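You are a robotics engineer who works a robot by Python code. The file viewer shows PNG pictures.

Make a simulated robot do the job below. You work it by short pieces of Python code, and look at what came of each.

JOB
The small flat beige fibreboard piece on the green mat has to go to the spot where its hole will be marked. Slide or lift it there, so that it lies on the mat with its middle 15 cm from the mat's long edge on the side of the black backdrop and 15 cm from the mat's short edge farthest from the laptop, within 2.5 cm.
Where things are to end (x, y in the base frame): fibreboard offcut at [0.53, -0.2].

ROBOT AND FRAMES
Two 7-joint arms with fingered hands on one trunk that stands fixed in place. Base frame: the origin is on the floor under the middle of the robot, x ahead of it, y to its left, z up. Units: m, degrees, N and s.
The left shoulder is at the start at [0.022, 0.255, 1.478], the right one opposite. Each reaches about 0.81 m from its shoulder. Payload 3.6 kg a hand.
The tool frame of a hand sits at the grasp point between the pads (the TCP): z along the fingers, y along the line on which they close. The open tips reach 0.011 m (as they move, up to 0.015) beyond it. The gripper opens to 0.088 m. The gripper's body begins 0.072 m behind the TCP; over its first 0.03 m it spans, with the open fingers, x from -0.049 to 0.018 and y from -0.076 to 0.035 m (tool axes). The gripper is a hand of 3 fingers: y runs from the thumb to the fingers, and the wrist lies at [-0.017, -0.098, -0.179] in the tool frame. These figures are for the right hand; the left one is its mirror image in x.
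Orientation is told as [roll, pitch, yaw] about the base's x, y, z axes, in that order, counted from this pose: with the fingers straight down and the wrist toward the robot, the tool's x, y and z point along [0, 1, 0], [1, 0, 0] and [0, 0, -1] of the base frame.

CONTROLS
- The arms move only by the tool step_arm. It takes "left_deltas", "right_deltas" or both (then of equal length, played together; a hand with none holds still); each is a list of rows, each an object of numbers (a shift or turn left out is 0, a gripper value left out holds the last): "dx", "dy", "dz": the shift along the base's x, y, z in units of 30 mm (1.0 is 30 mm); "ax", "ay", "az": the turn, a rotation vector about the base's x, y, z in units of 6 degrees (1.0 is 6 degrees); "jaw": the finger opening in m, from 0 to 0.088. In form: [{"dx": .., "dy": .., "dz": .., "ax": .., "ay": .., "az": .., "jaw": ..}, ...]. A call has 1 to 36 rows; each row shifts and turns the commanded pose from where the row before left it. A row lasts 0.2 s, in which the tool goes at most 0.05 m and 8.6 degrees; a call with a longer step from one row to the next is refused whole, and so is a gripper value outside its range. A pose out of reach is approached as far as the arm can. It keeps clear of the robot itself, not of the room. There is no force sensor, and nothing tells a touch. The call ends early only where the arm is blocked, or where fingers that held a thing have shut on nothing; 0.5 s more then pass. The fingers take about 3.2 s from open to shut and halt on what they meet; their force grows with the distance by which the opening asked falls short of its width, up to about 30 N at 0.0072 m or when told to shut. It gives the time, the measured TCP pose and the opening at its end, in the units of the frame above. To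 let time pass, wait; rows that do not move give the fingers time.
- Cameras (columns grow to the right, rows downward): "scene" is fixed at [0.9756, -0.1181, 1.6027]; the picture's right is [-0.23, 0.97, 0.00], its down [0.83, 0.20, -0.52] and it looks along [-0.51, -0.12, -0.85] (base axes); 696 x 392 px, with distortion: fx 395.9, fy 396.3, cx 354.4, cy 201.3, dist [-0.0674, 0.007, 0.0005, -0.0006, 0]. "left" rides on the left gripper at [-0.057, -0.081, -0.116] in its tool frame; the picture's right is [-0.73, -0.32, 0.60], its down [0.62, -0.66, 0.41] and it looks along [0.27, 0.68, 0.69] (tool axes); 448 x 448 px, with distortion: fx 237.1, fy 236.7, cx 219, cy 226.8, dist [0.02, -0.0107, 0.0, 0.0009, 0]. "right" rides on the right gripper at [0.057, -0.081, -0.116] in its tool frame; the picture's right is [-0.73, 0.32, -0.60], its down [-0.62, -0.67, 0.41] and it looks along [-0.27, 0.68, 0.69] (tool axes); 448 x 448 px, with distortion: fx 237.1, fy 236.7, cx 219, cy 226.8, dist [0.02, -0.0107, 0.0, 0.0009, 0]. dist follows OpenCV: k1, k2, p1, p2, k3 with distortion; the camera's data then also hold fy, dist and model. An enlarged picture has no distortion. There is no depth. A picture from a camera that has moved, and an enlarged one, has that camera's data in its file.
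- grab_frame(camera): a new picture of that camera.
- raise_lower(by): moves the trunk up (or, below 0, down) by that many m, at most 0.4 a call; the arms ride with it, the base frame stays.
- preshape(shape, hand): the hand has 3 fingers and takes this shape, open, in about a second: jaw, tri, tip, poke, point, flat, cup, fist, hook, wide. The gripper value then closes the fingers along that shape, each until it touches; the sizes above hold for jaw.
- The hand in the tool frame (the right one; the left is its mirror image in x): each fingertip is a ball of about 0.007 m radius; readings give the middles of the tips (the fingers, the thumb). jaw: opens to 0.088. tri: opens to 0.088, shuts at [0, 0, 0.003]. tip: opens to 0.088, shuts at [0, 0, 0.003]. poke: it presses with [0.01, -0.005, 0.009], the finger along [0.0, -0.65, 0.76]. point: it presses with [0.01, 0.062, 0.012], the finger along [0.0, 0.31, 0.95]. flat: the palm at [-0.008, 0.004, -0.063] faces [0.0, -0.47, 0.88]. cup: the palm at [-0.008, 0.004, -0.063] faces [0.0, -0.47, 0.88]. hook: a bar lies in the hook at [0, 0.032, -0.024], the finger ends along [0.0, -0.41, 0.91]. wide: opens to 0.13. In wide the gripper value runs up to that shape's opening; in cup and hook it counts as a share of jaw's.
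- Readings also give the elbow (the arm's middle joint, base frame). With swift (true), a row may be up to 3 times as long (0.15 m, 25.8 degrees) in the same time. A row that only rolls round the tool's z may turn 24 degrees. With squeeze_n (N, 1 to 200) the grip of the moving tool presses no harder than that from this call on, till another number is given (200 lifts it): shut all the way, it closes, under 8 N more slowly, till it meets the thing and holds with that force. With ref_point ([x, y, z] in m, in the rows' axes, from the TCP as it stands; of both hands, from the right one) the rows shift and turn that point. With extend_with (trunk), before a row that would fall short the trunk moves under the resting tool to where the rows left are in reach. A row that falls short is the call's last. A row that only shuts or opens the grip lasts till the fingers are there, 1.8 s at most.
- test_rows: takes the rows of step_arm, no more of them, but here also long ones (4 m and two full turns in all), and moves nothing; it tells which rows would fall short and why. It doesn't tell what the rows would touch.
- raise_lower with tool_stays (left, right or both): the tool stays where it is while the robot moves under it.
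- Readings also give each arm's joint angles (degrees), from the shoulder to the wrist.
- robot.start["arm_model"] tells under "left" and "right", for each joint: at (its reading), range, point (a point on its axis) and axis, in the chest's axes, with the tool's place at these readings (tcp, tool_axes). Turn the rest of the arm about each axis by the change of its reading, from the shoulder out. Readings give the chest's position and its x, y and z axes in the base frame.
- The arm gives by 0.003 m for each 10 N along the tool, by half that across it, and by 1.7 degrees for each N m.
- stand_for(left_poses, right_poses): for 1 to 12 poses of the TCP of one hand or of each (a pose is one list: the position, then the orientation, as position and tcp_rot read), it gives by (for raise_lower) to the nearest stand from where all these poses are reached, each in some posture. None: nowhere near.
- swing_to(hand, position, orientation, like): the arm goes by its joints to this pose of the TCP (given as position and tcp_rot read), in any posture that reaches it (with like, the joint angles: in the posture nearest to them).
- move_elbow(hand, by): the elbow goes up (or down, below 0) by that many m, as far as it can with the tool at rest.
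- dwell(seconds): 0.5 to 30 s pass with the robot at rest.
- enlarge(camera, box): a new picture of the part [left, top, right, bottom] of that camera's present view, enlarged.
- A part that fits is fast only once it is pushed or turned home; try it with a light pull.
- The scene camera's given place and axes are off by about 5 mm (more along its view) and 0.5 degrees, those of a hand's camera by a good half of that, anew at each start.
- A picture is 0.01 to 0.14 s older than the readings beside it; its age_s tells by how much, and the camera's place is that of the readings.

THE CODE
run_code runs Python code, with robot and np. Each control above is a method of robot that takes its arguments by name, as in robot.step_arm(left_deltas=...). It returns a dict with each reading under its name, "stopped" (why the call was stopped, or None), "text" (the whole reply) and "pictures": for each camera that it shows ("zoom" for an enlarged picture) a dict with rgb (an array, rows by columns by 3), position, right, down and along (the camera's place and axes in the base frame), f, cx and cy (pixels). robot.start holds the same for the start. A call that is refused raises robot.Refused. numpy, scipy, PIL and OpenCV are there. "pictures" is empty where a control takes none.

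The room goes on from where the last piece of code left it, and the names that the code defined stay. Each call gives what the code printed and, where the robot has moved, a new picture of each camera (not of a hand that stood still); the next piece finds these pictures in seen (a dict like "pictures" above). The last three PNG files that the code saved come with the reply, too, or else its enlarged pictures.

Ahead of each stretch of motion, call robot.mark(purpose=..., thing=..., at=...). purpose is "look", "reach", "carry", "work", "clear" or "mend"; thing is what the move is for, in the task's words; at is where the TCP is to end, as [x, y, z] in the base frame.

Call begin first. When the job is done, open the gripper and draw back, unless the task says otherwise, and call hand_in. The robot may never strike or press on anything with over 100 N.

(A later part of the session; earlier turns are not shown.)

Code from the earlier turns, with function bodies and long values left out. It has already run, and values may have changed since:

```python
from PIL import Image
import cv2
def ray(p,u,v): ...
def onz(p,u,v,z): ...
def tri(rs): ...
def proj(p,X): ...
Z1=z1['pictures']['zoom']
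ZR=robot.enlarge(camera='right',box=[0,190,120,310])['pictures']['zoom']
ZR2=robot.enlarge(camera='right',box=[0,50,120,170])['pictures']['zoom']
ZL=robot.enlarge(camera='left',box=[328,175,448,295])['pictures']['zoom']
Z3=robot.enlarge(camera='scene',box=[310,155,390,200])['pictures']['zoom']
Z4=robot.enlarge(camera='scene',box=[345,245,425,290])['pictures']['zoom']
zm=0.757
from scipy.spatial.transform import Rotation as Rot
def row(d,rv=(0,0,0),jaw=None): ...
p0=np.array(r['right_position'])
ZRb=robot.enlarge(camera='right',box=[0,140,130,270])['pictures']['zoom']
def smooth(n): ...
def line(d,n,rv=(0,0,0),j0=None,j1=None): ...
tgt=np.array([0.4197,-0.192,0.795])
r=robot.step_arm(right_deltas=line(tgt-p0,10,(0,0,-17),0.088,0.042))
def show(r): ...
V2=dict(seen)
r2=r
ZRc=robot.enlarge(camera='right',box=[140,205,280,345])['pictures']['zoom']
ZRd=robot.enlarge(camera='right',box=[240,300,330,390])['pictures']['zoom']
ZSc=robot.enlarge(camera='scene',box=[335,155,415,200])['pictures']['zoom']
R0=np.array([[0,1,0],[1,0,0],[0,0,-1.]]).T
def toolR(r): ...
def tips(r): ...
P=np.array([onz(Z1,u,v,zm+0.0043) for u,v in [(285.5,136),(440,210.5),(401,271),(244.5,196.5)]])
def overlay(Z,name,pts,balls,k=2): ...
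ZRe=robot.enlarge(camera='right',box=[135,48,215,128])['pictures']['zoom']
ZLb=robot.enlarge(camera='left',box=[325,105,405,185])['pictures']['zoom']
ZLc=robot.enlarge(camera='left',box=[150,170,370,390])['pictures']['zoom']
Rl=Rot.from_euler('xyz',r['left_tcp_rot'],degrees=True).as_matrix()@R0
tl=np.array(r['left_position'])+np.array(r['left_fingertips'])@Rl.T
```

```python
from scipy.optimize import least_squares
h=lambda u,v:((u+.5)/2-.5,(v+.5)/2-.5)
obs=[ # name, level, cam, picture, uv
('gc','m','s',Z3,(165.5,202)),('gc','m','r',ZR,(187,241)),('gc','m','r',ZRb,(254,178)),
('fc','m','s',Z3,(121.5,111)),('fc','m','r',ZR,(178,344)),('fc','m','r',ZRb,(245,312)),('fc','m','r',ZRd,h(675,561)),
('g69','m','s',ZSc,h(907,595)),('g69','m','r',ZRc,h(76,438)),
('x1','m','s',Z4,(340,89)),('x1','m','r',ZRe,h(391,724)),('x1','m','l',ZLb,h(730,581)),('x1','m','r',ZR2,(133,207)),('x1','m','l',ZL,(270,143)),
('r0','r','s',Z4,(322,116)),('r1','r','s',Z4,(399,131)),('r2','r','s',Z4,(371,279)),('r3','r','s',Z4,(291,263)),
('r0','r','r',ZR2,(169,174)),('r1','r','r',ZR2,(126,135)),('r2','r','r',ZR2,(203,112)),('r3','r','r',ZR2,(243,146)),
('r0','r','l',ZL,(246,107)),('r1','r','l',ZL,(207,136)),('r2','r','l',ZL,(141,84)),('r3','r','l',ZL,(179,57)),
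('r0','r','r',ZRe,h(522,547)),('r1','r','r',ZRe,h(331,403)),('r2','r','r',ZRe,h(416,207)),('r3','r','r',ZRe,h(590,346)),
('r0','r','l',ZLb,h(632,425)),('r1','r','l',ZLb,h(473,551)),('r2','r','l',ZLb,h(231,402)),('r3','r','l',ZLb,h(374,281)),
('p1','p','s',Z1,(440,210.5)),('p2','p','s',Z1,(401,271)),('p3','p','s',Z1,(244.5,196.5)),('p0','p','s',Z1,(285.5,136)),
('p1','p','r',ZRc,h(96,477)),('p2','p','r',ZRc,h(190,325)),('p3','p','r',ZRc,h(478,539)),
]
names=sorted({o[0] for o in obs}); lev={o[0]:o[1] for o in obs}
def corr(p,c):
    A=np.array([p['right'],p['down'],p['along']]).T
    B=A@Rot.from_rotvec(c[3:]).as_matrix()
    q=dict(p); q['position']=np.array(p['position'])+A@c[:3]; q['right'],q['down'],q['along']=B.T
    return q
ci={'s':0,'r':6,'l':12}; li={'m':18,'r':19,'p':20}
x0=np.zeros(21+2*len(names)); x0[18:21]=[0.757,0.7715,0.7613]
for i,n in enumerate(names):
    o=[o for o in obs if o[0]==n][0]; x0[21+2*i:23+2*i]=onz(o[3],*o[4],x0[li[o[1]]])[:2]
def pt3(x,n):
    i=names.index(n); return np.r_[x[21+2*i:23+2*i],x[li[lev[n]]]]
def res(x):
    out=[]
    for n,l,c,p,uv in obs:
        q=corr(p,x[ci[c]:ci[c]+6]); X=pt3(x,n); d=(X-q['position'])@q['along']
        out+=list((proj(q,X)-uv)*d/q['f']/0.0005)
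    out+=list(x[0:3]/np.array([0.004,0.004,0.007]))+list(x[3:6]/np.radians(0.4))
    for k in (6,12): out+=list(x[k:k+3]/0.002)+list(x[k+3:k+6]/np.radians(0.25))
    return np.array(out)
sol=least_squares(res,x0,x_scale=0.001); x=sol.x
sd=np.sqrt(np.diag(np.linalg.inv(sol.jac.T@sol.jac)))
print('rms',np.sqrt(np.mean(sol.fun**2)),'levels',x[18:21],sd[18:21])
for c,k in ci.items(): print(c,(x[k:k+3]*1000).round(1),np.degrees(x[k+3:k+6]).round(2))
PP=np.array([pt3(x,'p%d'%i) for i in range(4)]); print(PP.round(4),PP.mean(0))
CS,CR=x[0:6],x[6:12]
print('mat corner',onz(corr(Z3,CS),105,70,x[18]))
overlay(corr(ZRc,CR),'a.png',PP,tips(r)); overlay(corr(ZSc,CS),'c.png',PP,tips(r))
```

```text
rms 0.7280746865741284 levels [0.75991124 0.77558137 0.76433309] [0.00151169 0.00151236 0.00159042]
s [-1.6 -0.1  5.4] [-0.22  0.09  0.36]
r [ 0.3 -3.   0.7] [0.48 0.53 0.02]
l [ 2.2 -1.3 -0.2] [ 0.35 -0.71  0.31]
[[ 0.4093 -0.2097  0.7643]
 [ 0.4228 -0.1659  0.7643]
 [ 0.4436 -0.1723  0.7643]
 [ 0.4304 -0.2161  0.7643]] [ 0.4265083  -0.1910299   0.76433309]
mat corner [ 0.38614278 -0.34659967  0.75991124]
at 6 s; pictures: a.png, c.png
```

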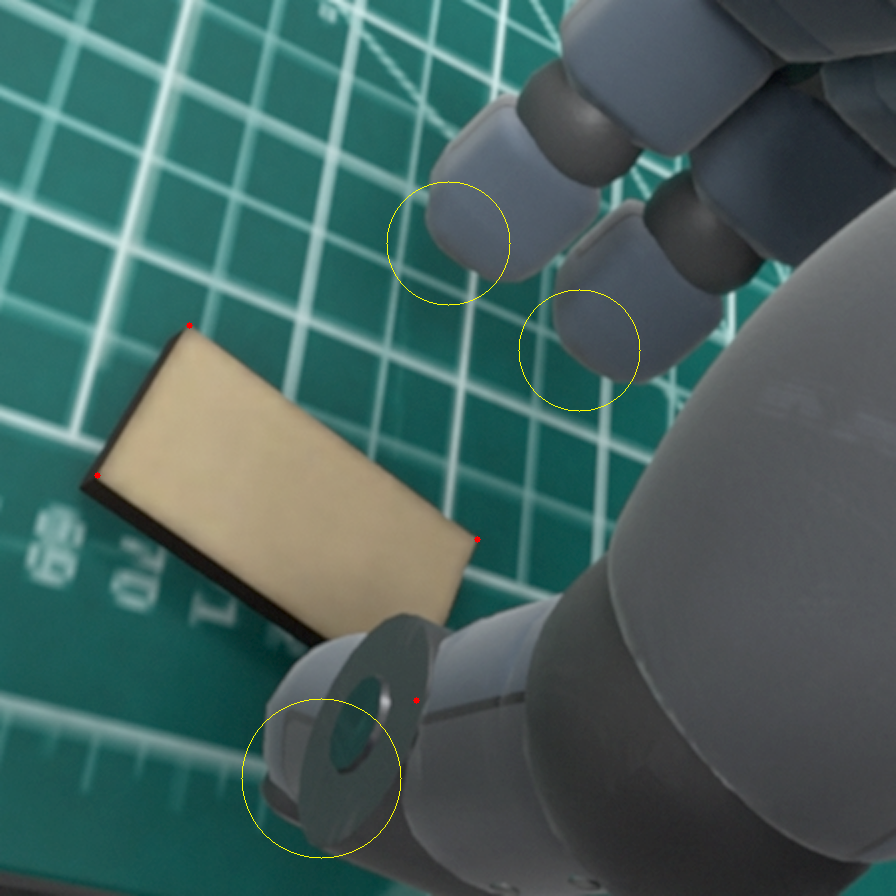

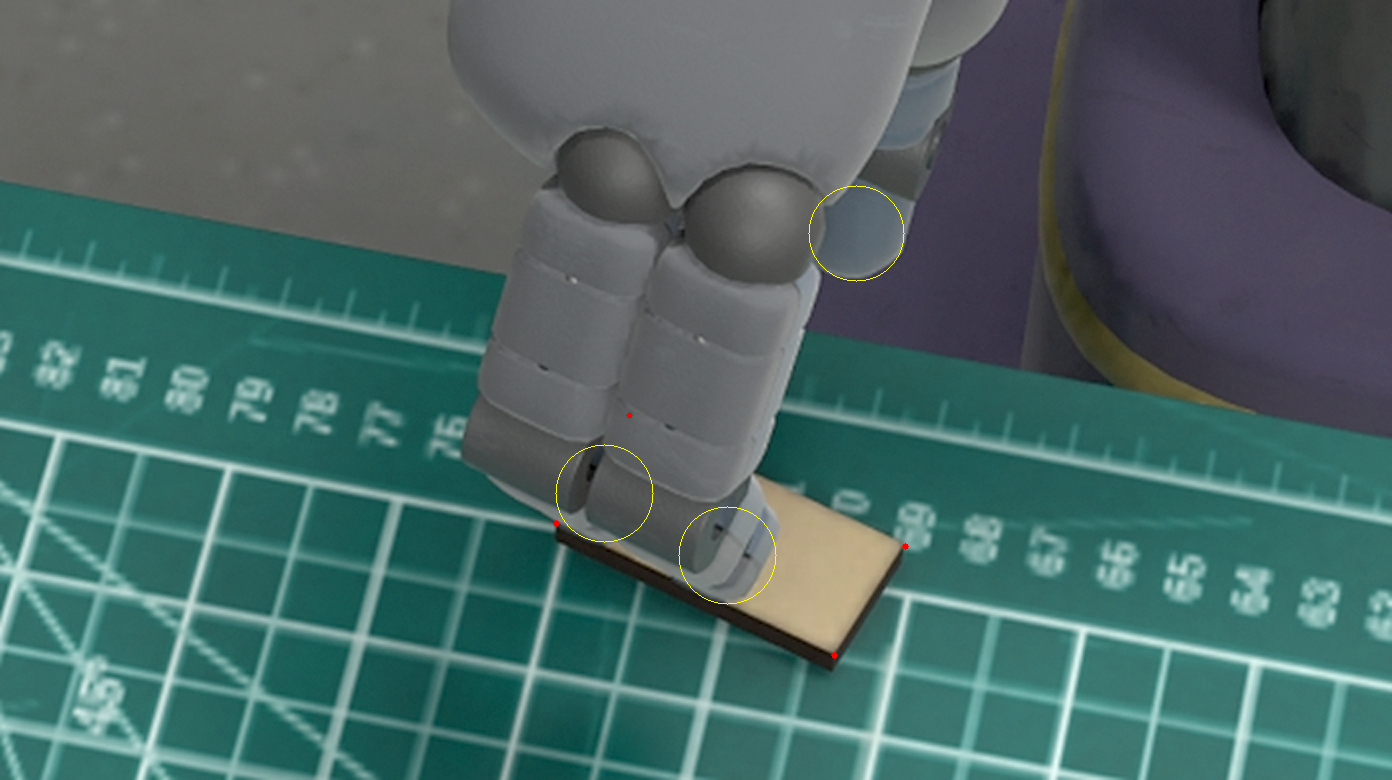

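```python
view={id(ZR):0,id(ZR2):0,id(ZRb):1,id(ZRc):2,id(ZRd):2,id(ZRe):2,id(ZL):3,id(ZLb):4,id(ZLc):4}
T=tips(r2)
tipobs=[('r',ZRc,T[0],h(488,210)),('r',ZRc,T[1],h(614,315)),('r',ZRc,T[2],h(343,714)),
        ('l',ZLc,tl[0],h(249,180)),('l',ZLc,tl[1],h(178,243)),('l',ZLc,tl[2],h(445,750)),
        ('s',ZSc,T[2],h(857,231)),('s',ZSc,T[0],h(724,553))]
if np.linalg.norm(proj(ZLc,tl[0])-h(249,180))>20: print('swap')
N=len(x0)
def res2(x,sp=0.001,sr=0.15):
    out=[];vv=x[N:].reshape(5,6)
    for n,l,c,p,uv in obs:
        cc=x[ci[c]:ci[c]+6]+(vv[view[id(p)]] if id(p) in view else 0)
        q=corr(p,cc); X=pt3(x,n); d=(X-q['position'])@q['along']
        out+=list((proj(q,X)-uv)*d/q['f']/0.0003)
    for c,p,X,uv in tipobs:
        q=corr(p,x[ci[c]:ci[c]+6]); d=(X-q['position'])@q['along']
        out+=list((proj(q,X)-uv)*d/q['f']/0.0015)
    out+=list(x[0:3]/np.array([0.004,0.004,0.007]))+list(x[3:6]/np.radians(0.4))
    for k in (6,12): out+=list(x[k:k+3]/0.002)+list(x[k+3:k+6]/np.radians(0.25))
    out+=list((vv[:,:3]/sp).ravel())+list((vv[:,3:]/np.radians(sr)).ravel())
    return np.array(out)
sol=least_squares(res2,np.r_[x0,np.zeros(30)],x_scale=0.001); x=sol.x
sd=np.sqrt(np.diag(np.linalg.inv(sol.jac.T@sol.jac)))
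print('chi2',np.sum(sol.fun**2),len(sol.fun)-len(x),'levels',x[18:21],sd[18:21])
for c,k in ci.items(): print(c,(x[k:k+3]*1000).round(1),np.degrees(x[k+3:k+6]).round(2))
vv=x[N:].reshape(5,6); print((vv[:,:3]*1000).round(1),np.degrees(vv[:,3:]).round(2))
PP=np.array([pt3(x,'p%d'%i) for i in range(4)]); print(PP.round(4),PP.mean(0))
CS,CR=x[0:6],x[6:12]
print('mat corner',onz(corr(Z3,CS),105,70,x[18]))
# piece relative to the hand as it reads now
qa=corr(ZRc,CR+vv[2]);qb=corr(ZRc,CR)
ax=lambda q:np.array([q['right'],q['down'],q['along']]).T
print('rel. to hand', qb['position']+ax(qb)@ax(qa).T@(PP.mean(0)-qa['position']))
```

```text
chi2 46.56329999343149 71 levels [0.75490768 0.76994497 0.75986169] [0.00123908 0.00123636 0.00123507]
s [-0.5  0.5  8.2] [-0.16  0.07  0.32]
r [-1.4  0.1  0.7] [ 0.12  0.15 -0.15]
l [1.  0.6 1. ] [-0.1  -0.09  0.28]
[[ 0.9 -0.5  0. ]
 [-0.1  0.2 -0.2]
 [-0.2 -0.   0.5]
 [-0.4 -0.1  0.4]
 [ 0.5  0.5 -0.1]] [[ 0.1   0.09  0.07]
 [-0.01 -0.02 -0.02]
 [-0.03  0.05 -0.1 ]
 [ 0.02 -0.11  0.04]
 [-0.08  0.06  0.05]]
[[ 0.4058 -0.2097  0.7599]
 [ 0.4193 -0.1659  0.7599]
 [ 0.4401 -0.1723  0.7599]
 [ 0.4269 -0.2163  0.7599]] [ 0.42304538 -0.19102796  0.75986169]
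mat corner [ 0.3823156  -0.34715753  0.75490768]
rel. to hand [ 0.42287343 -0.19068923  0.76020925]
at 6 s; pictures: none, as the robot has not moved
```

```python
g=robot.grab_frame(camera='right'); print(g['text'],g['pictures']['right']['position'])
cur=np.array(r2['right_position'])
tgt=np.array([0.423,-0.1908,0.7668])
robot.mark(purpose='reach',thing='fibreboard offcut',at=tgt.tolist())
r=robot.step_arm(right_deltas=line(tgt-cur,5))
show(r); r3=r
ZRf=robot.enlarge(camera='right',box=[140,205,280,345])['pictures']['zoom']
ZSf=robot.enlarge(camera='scene',box=[335,160,415,205])['pictures']['zoom']
overlay(corr(ZRf,CR),'a.png',PP,tips(r)); overlay(corr(ZSf,CS),'c.png',PP,tips(r))
```

```text
taken [ 0.3594 -0.1115  0.9156]
stopped None
time_s 7.0
right_position [0.4221, -0.1901, 0.7671]
right_tcp_rot [-0.1, 0.1, -17.2]
right_gripper_width 0.0416
right_fingertips [[0.0103, 0.0281, 0.004], [-0.0097, 0.0278, 0.0037], [0.0, -0.0293, 0.0029]]
right_joint angles [4.8, 12.9, -30.9, 87.1, -18.1, -59.6, 56.8]
at 7 s; pictures: scene, right, a.png, c.png
```

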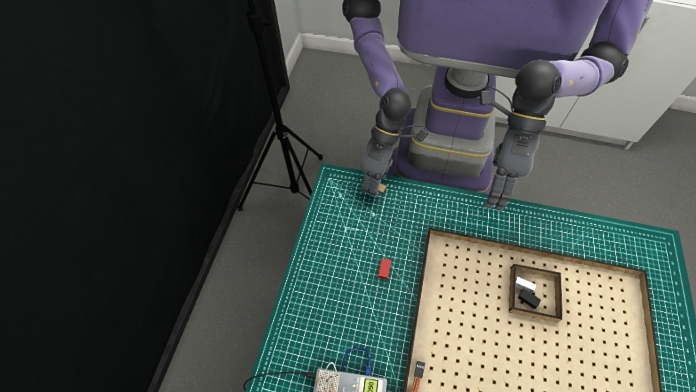

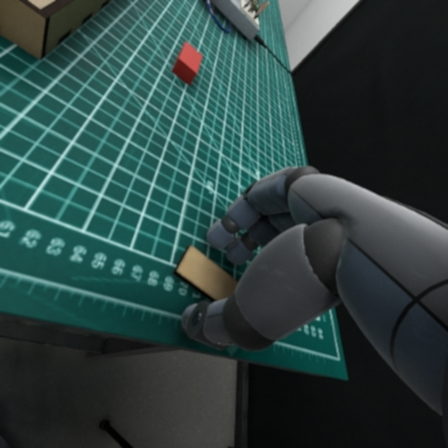

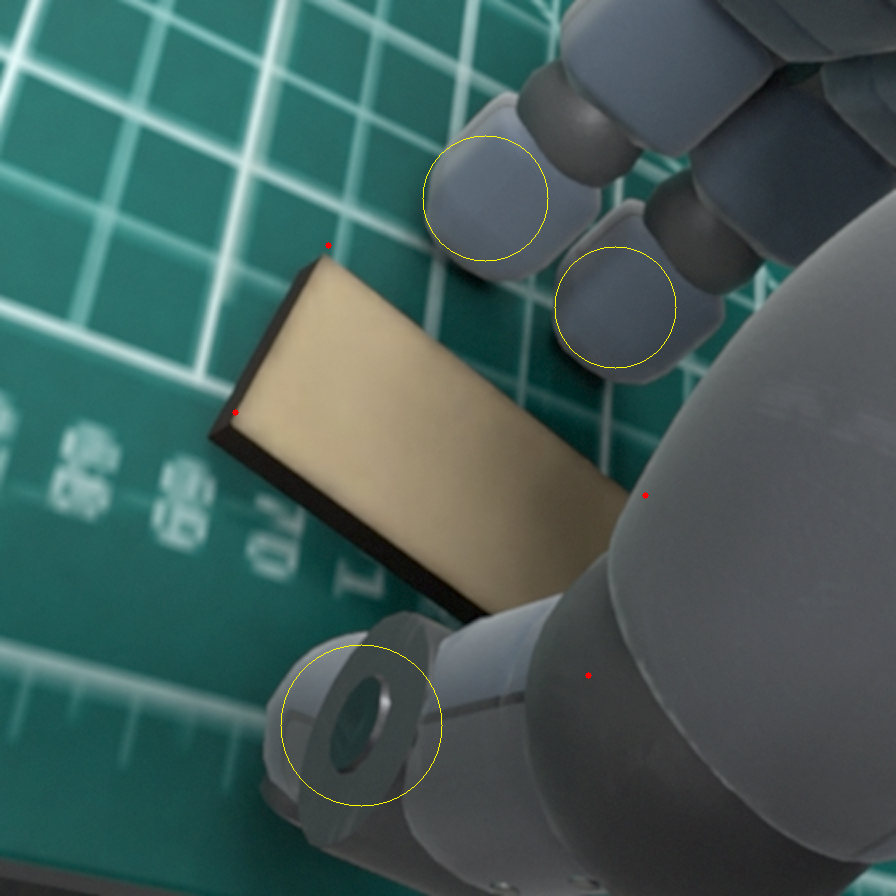

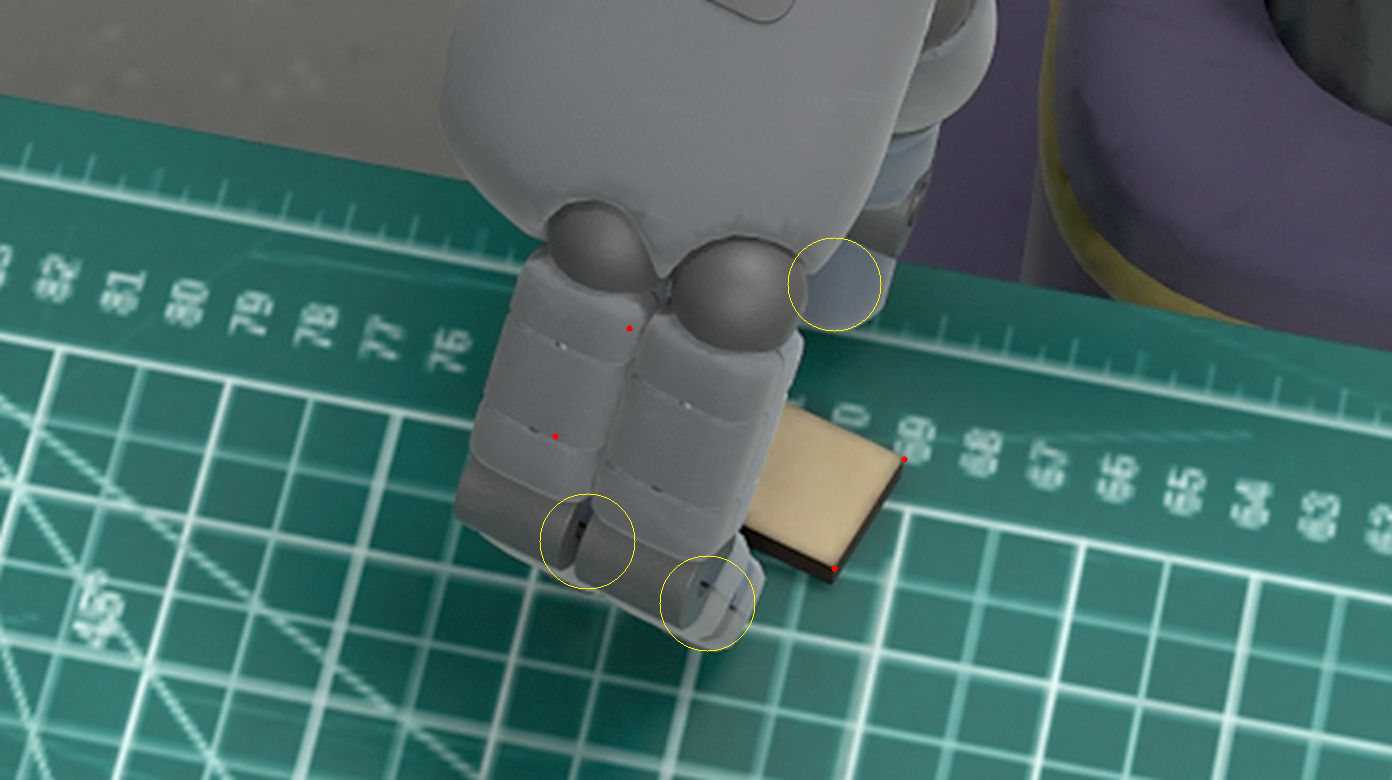

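```python
robot.mark(purpose='reach',thing='fibreboard offcut',at=[0.4225,-0.1905,0.766])
r=robot.step_arm(right_deltas=[row((0.0003,0,-0.001),jaw=0.036),{'jaw':0.012}],squeeze_n=8)
show(r); r4=r
ZRf=robot.enlarge(camera='right',box=[140,205,280,345])['pictures']['zoom']
ZSf=robot.enlarge(camera='scene',box=[335,160,415,205])['pictures']['zoom']
overlay(corr(ZRf,CR),'a.png',PP,tips(r)); overlay(corr(ZSf,CS),'c.png',PP,tips(r))
```

```text
stopped None
time_s 8.7
right_position [0.4242, -0.1895, 0.7677]
right_tcp_rot [0.0, 0.0, -17.2]
right_gripper_width 0.0143
right_fingertips [[0.0099, 0.0136, 0.0034], [-0.0098, 0.013, 0.0029], [-0.0002, -0.0104, 0.0004]]
right_joint angles [5.0, 12.9, -30.8, 87.0, -18.0, -59.5, 56.8]
at 9 s; pictures: scene, right, a.png, c.png
```

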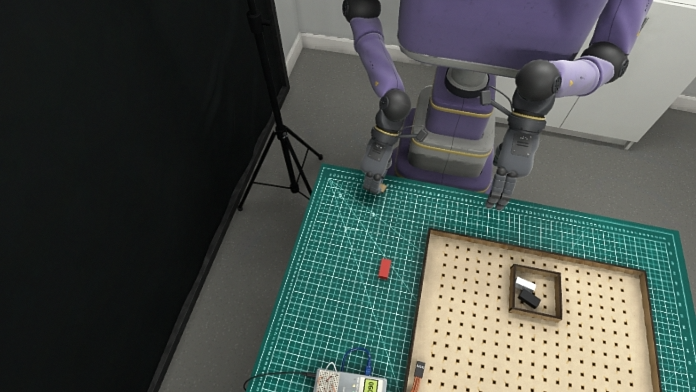

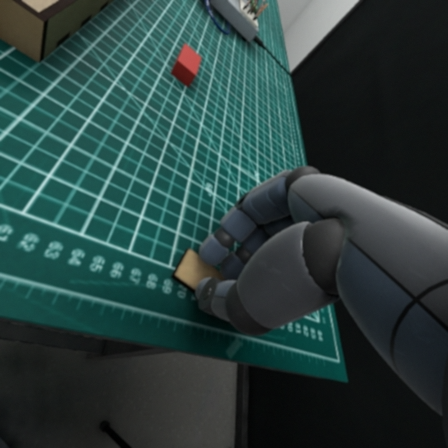

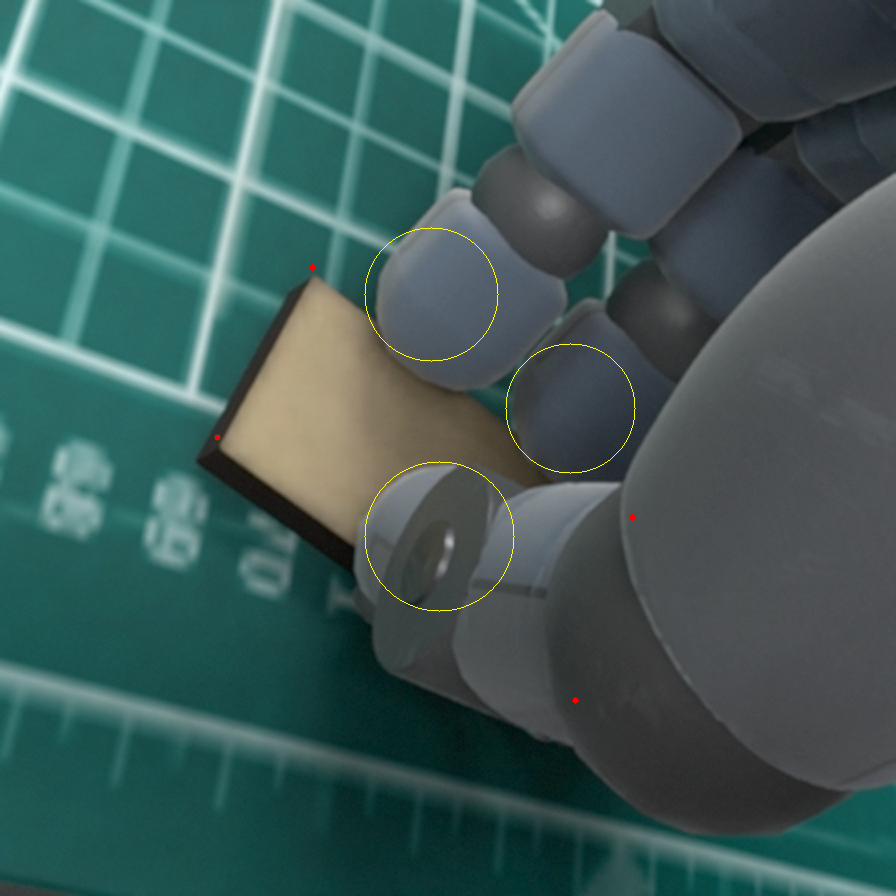

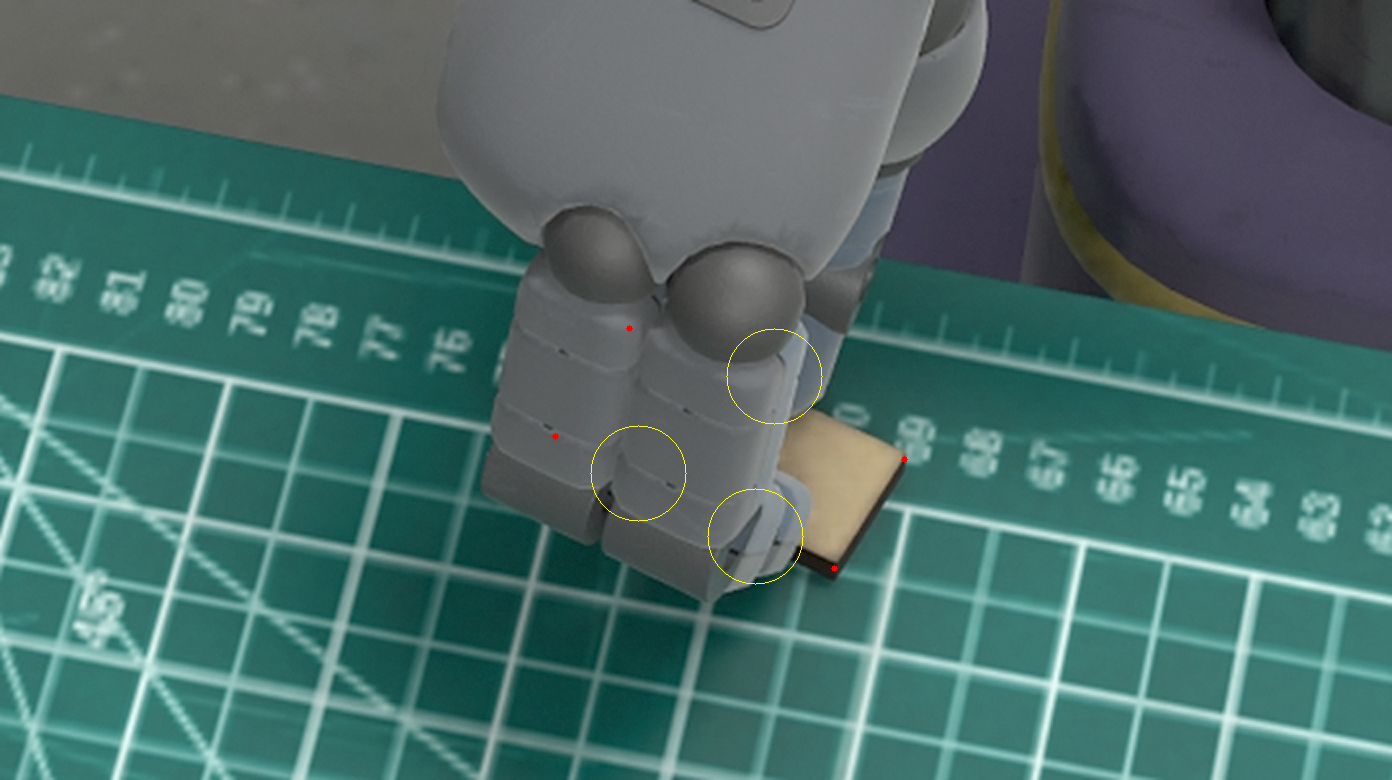

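```python
goal=np.array([0.531,-0.199]); dvec=np.r_[goal-np.array([0.4228,-0.191]),0]
cur=np.array(r4['right_position'])
robot.mark(purpose='carry',thing='fibreboard offcut',at=(cur+dvec).tolist())
r=robot.step_arm(right_deltas=line(dvec*0.15,3))
show(r); r5=r
ZRf=robot.enlarge(camera='right',box=[140,205,280,345])['pictures']['zoom']
ZSf=robot.enlarge(camera='scene',box=[335,165,415,210])['pictures']['zoom']
sh=np.array(r['right_position'])-cur; sh[2]=0
overlay(corr(ZRf,CR),'a.png',PP+sh,tips(r)); overlay(corr(ZSf,CS),'c.png',PP+sh,tips(r))
```

```text
stopped None
time_s 9.8
right_position [0.4397, -0.1911, 0.7671]
right_tcp_rot [0.0, 0.0, -17.1]
right_gripper_width 0.0124
right_fingertips [[0.0099, 0.0136, 0.0034], [-0.0098, 0.013, 0.0029], [-0.0004, -0.012, 0.0024]]
right_joint angles [7.5, 12.2, -30.5, 84.1, -16.8, -58.7, 55.9]
at 10 s; pictures: scene, right, a.png, c.png
```

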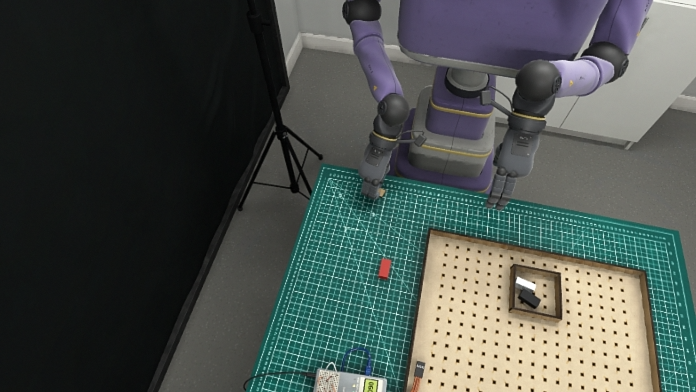

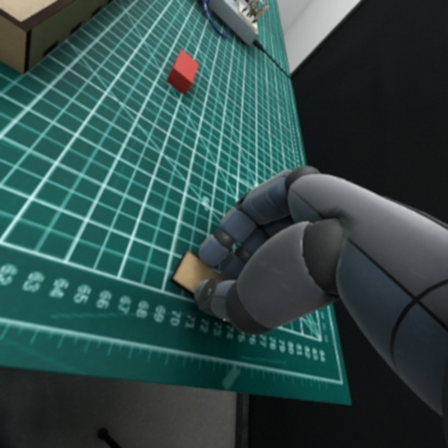

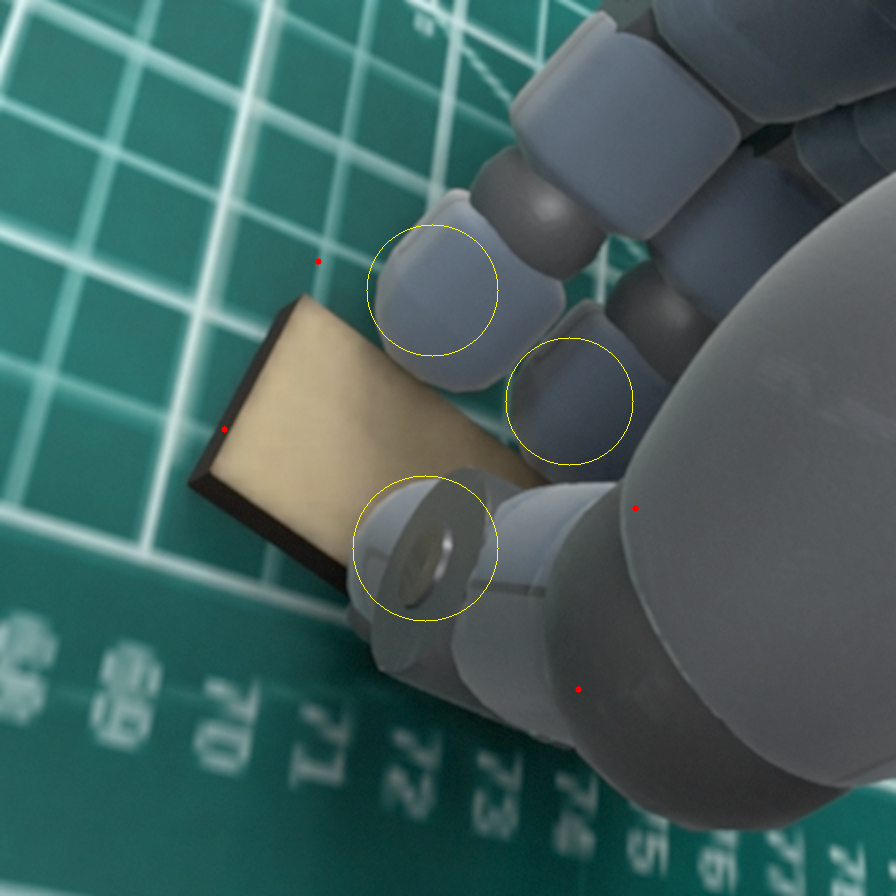

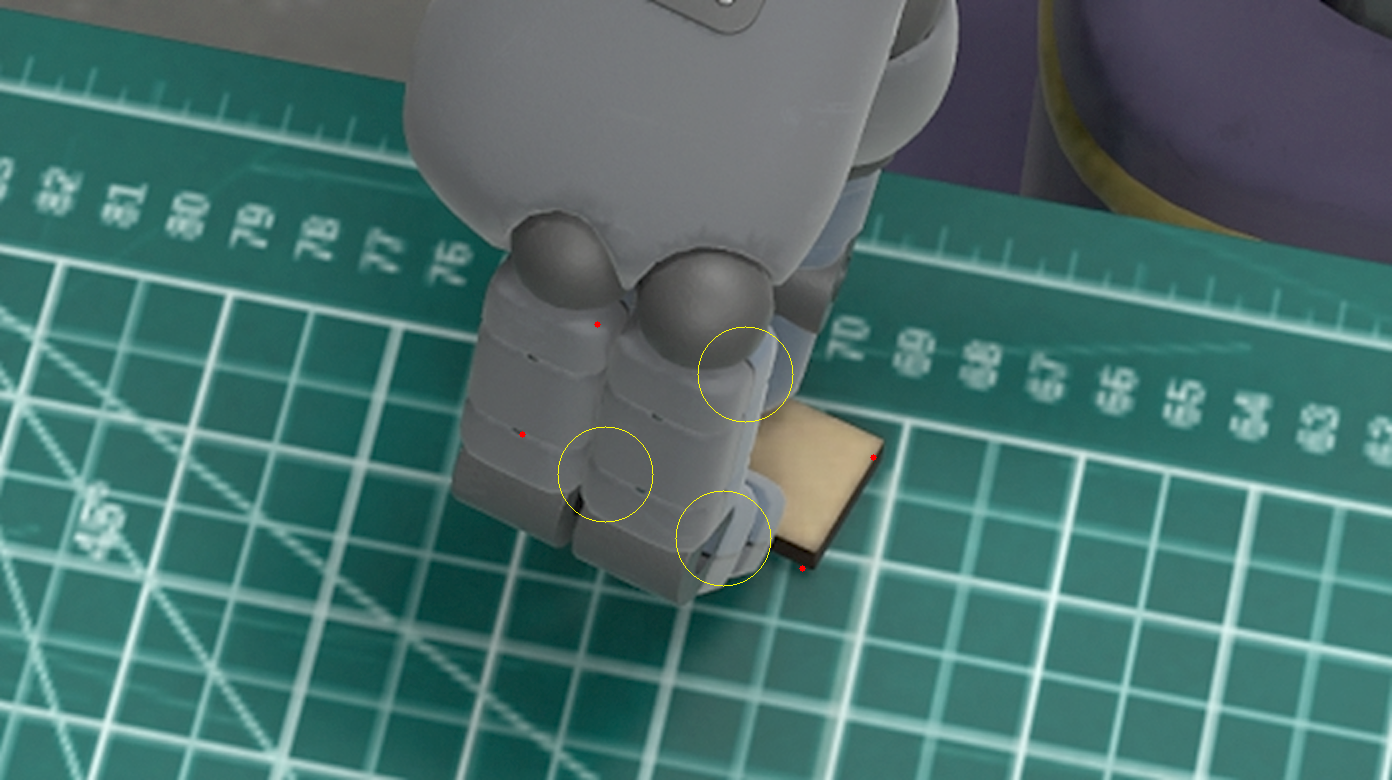

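```python
q=corr(ZSf,CS); a=onz(q,*h(885,441),0.76); b=onz(q,*h(815,551),0.76)
pc=PP.mean(0)+((a+b)/2-(PP[1]+PP[2])/2); print('piece',pc)
dvec=np.r_[goal-pc[:2],-0.0007]; cur=np.array(r5['right_position'])
robot.mark(purpose='carry',thing='fibreboard offcut',at=(cur+dvec).tolist())
r=robot.step_arm(right_deltas=line(dvec,12))
show(r); r6=r
ZRf=robot.enlarge(camera='right',box=[140,205,280,345])['pictures']['zoom']
ZSf=robot.enlarge(camera='scene',box=[320,195,410,246])['pictures']['zoom']
sh=np.r_[goal-PP.mean(0)[:2],0]
overlay(corr(ZRf,CR),'a.png',PP+sh,tips(r)); overlay(corr(ZSf,CS),'c.png',PP+sh,tips(r))
```

```text
piece [ 0.43535701 -0.19140762  0.76      ]
stopped None
time_s 12.7
right_position [0.5366, -0.1997, 0.7669]
right_tcp_rot [0.0, 0.1, -17.1]
right_gripper_width 0.0117
right_fingertips [[0.0099, 0.0136, 0.0034], [-0.0098, 0.013, 0.0029], [0.0003, -0.0126, 0.0027]]
right_joint angles [26.0, 8.8, -33.4, 59.3, -10.0, -50.9, 54.9]
at 13 s; pictures: scene, right, a.png, c.png
```

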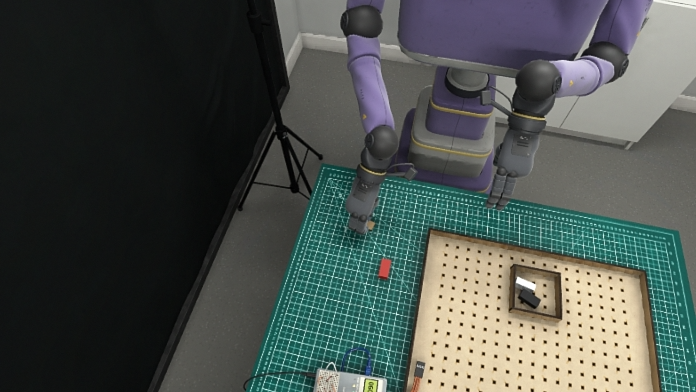

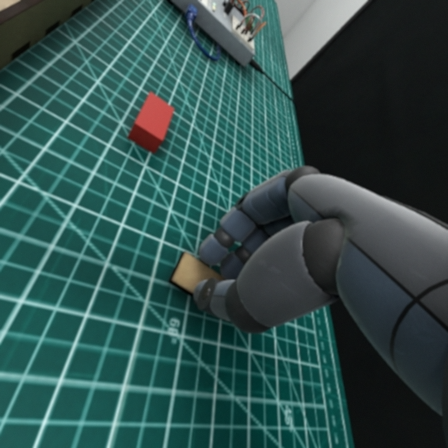

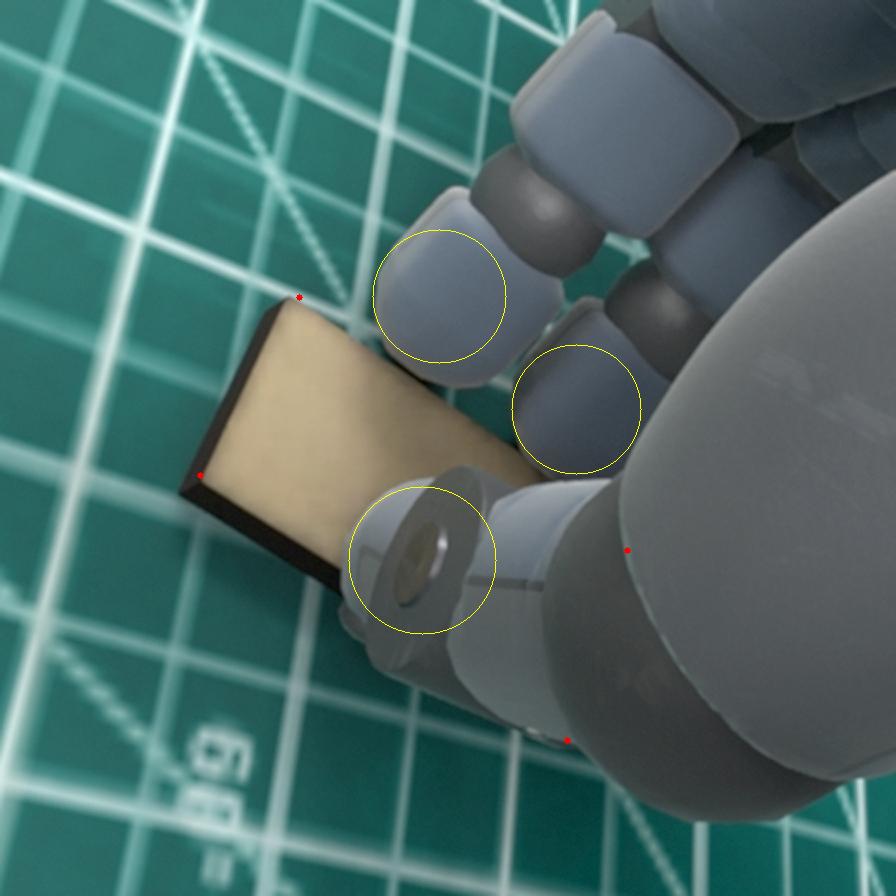

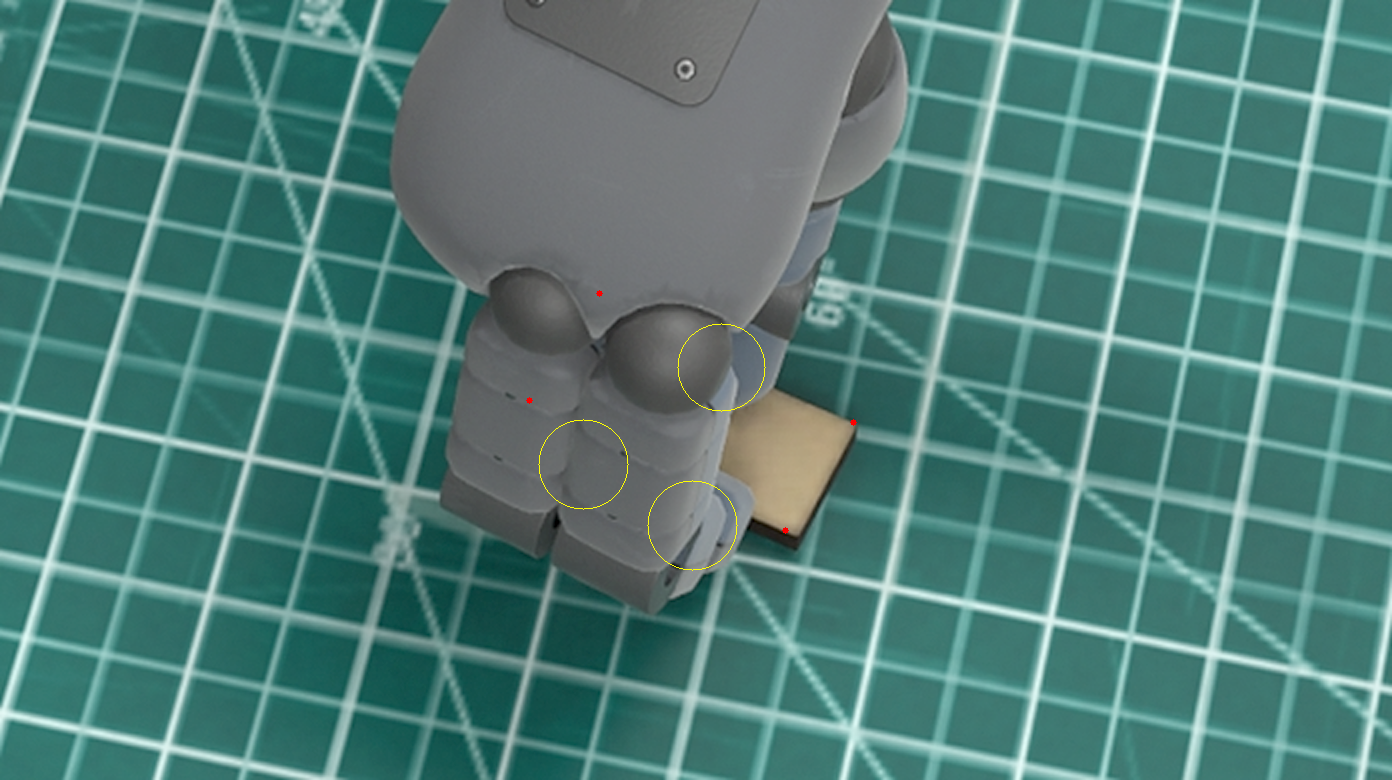

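```python
cur=np.array(r6['right_position'])
rows=[row((0,0,0.0015),jaw=0.017),row((0,0,0.002),jaw=0.0225),row((0,0,0.005),jaw=0.028),row((0,0,0.012),jaw=0.0335)]
w=np.array([0.10,0.14,0.16,0.16,0.15,0.12,0.09,0.055,0.025]); wl=np.diff(smooth(9))
for i in range(9): rows.append(row((-0.06*wl[i],-0.04*wl[i],0.13*w[i]),jaw=min(0.088,0.0335+0.00606*(i+1))))
robot.mark(purpose='clear',thing='fibreboard offcut',at=(cur+[-0.06,-0.04,0.1505]).tolist())
r=robot.step_arm(right_deltas=rows)
show(r)
ZSg=robot.enlarge(camera='scene',box=[320,195,410,246])['pictures']['zoom']
ZSh=robot.enlarge(camera='scene',box=[290,150,450,300])['pictures']['zoom']
im=ZSg['rgb'].astype(int); m=((im[...,0]>im[...,2]+30)&(im[...,0]>120)).astype(np.uint8)
n,lab,st,cen=cv2.connectedComponentsWithStats(m); k=1+np.argmax(st[1:,4])
pc=onz(corr(ZSg,CS),*cen[k],0.76); mc=onz(corr(Z3,CS),105,70,0.755)
print('piece',pc,'from the mat edges',pc-mc)
```

```text
stopped None
time_s 15.9
right_position [0.4751, -0.2391, 0.9138]
right_tcp_rot [-0.2, 0.2, -17.2]
right_gripper_width 0.0878
right_fingertips [[0.0097, 0.0513, 0.0041], [-0.0098, 0.0512, 0.0043], [-0.0003, -0.0517, 0.0013]]
right_joint angles [15.5, 23.4, -27.4, 106.3, 0.1, -81.4, 47.7]
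piece [ 0.519038   -0.19499077  0.76      ] from the mat edges [0.13665763 0.15214175 0.005     ]
at 16 s; pictures: scene, right, 050_zoom.png, 051_zoom.png
```

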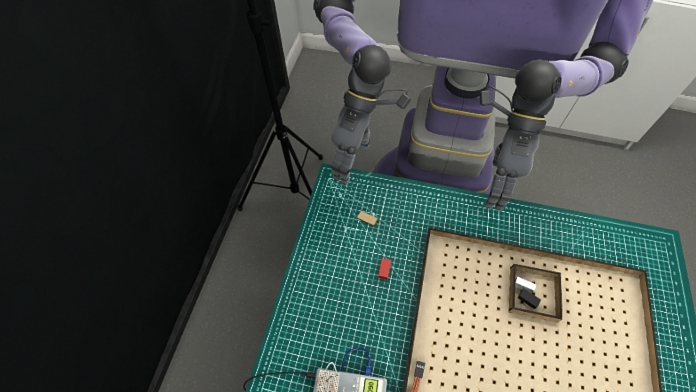

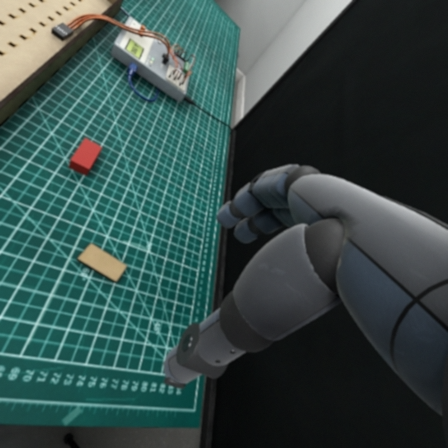

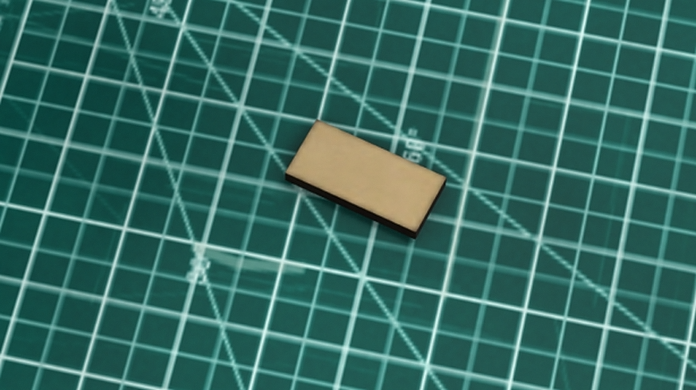

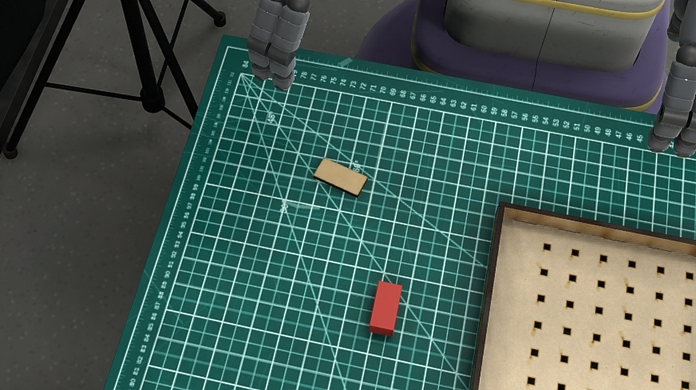

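```python
Zq=robot.enlarge(camera='right',box=[60,220,145,305])['pictures']['zoom']
im=Zq['rgb'].astype(int); m=((im[...,0]>im[...,2]+25)&(im[...,0]>110)).astype(np.uint8)
n,lab,st,cen=cv2.connectedComponentsWithStats(m); k=1+np.argmax(st[1:,4])
pr=onz(corr(Zq,CR),*cen[k],0.76)
print('hand cam',pr,np.linalg.norm(pr[:2]-[0.53,-0.2]),'scene',np.linalg.norm(pc[:2]-[0.53,-0.2]),'by edges',np.linalg.norm((pc-mc)[:2]-0.15))
```

```text
hand cam [ 0.51682226 -0.19457723  0.76      ] 0.01424988347674816 scene 0.012052295341862614 by edges 0.01351318134685084
at 16 s; pictures: 053_zoom.png
```

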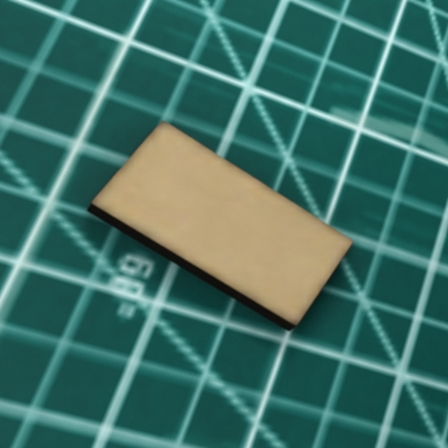

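Request:
hand_in()

```text
Handed in.
```

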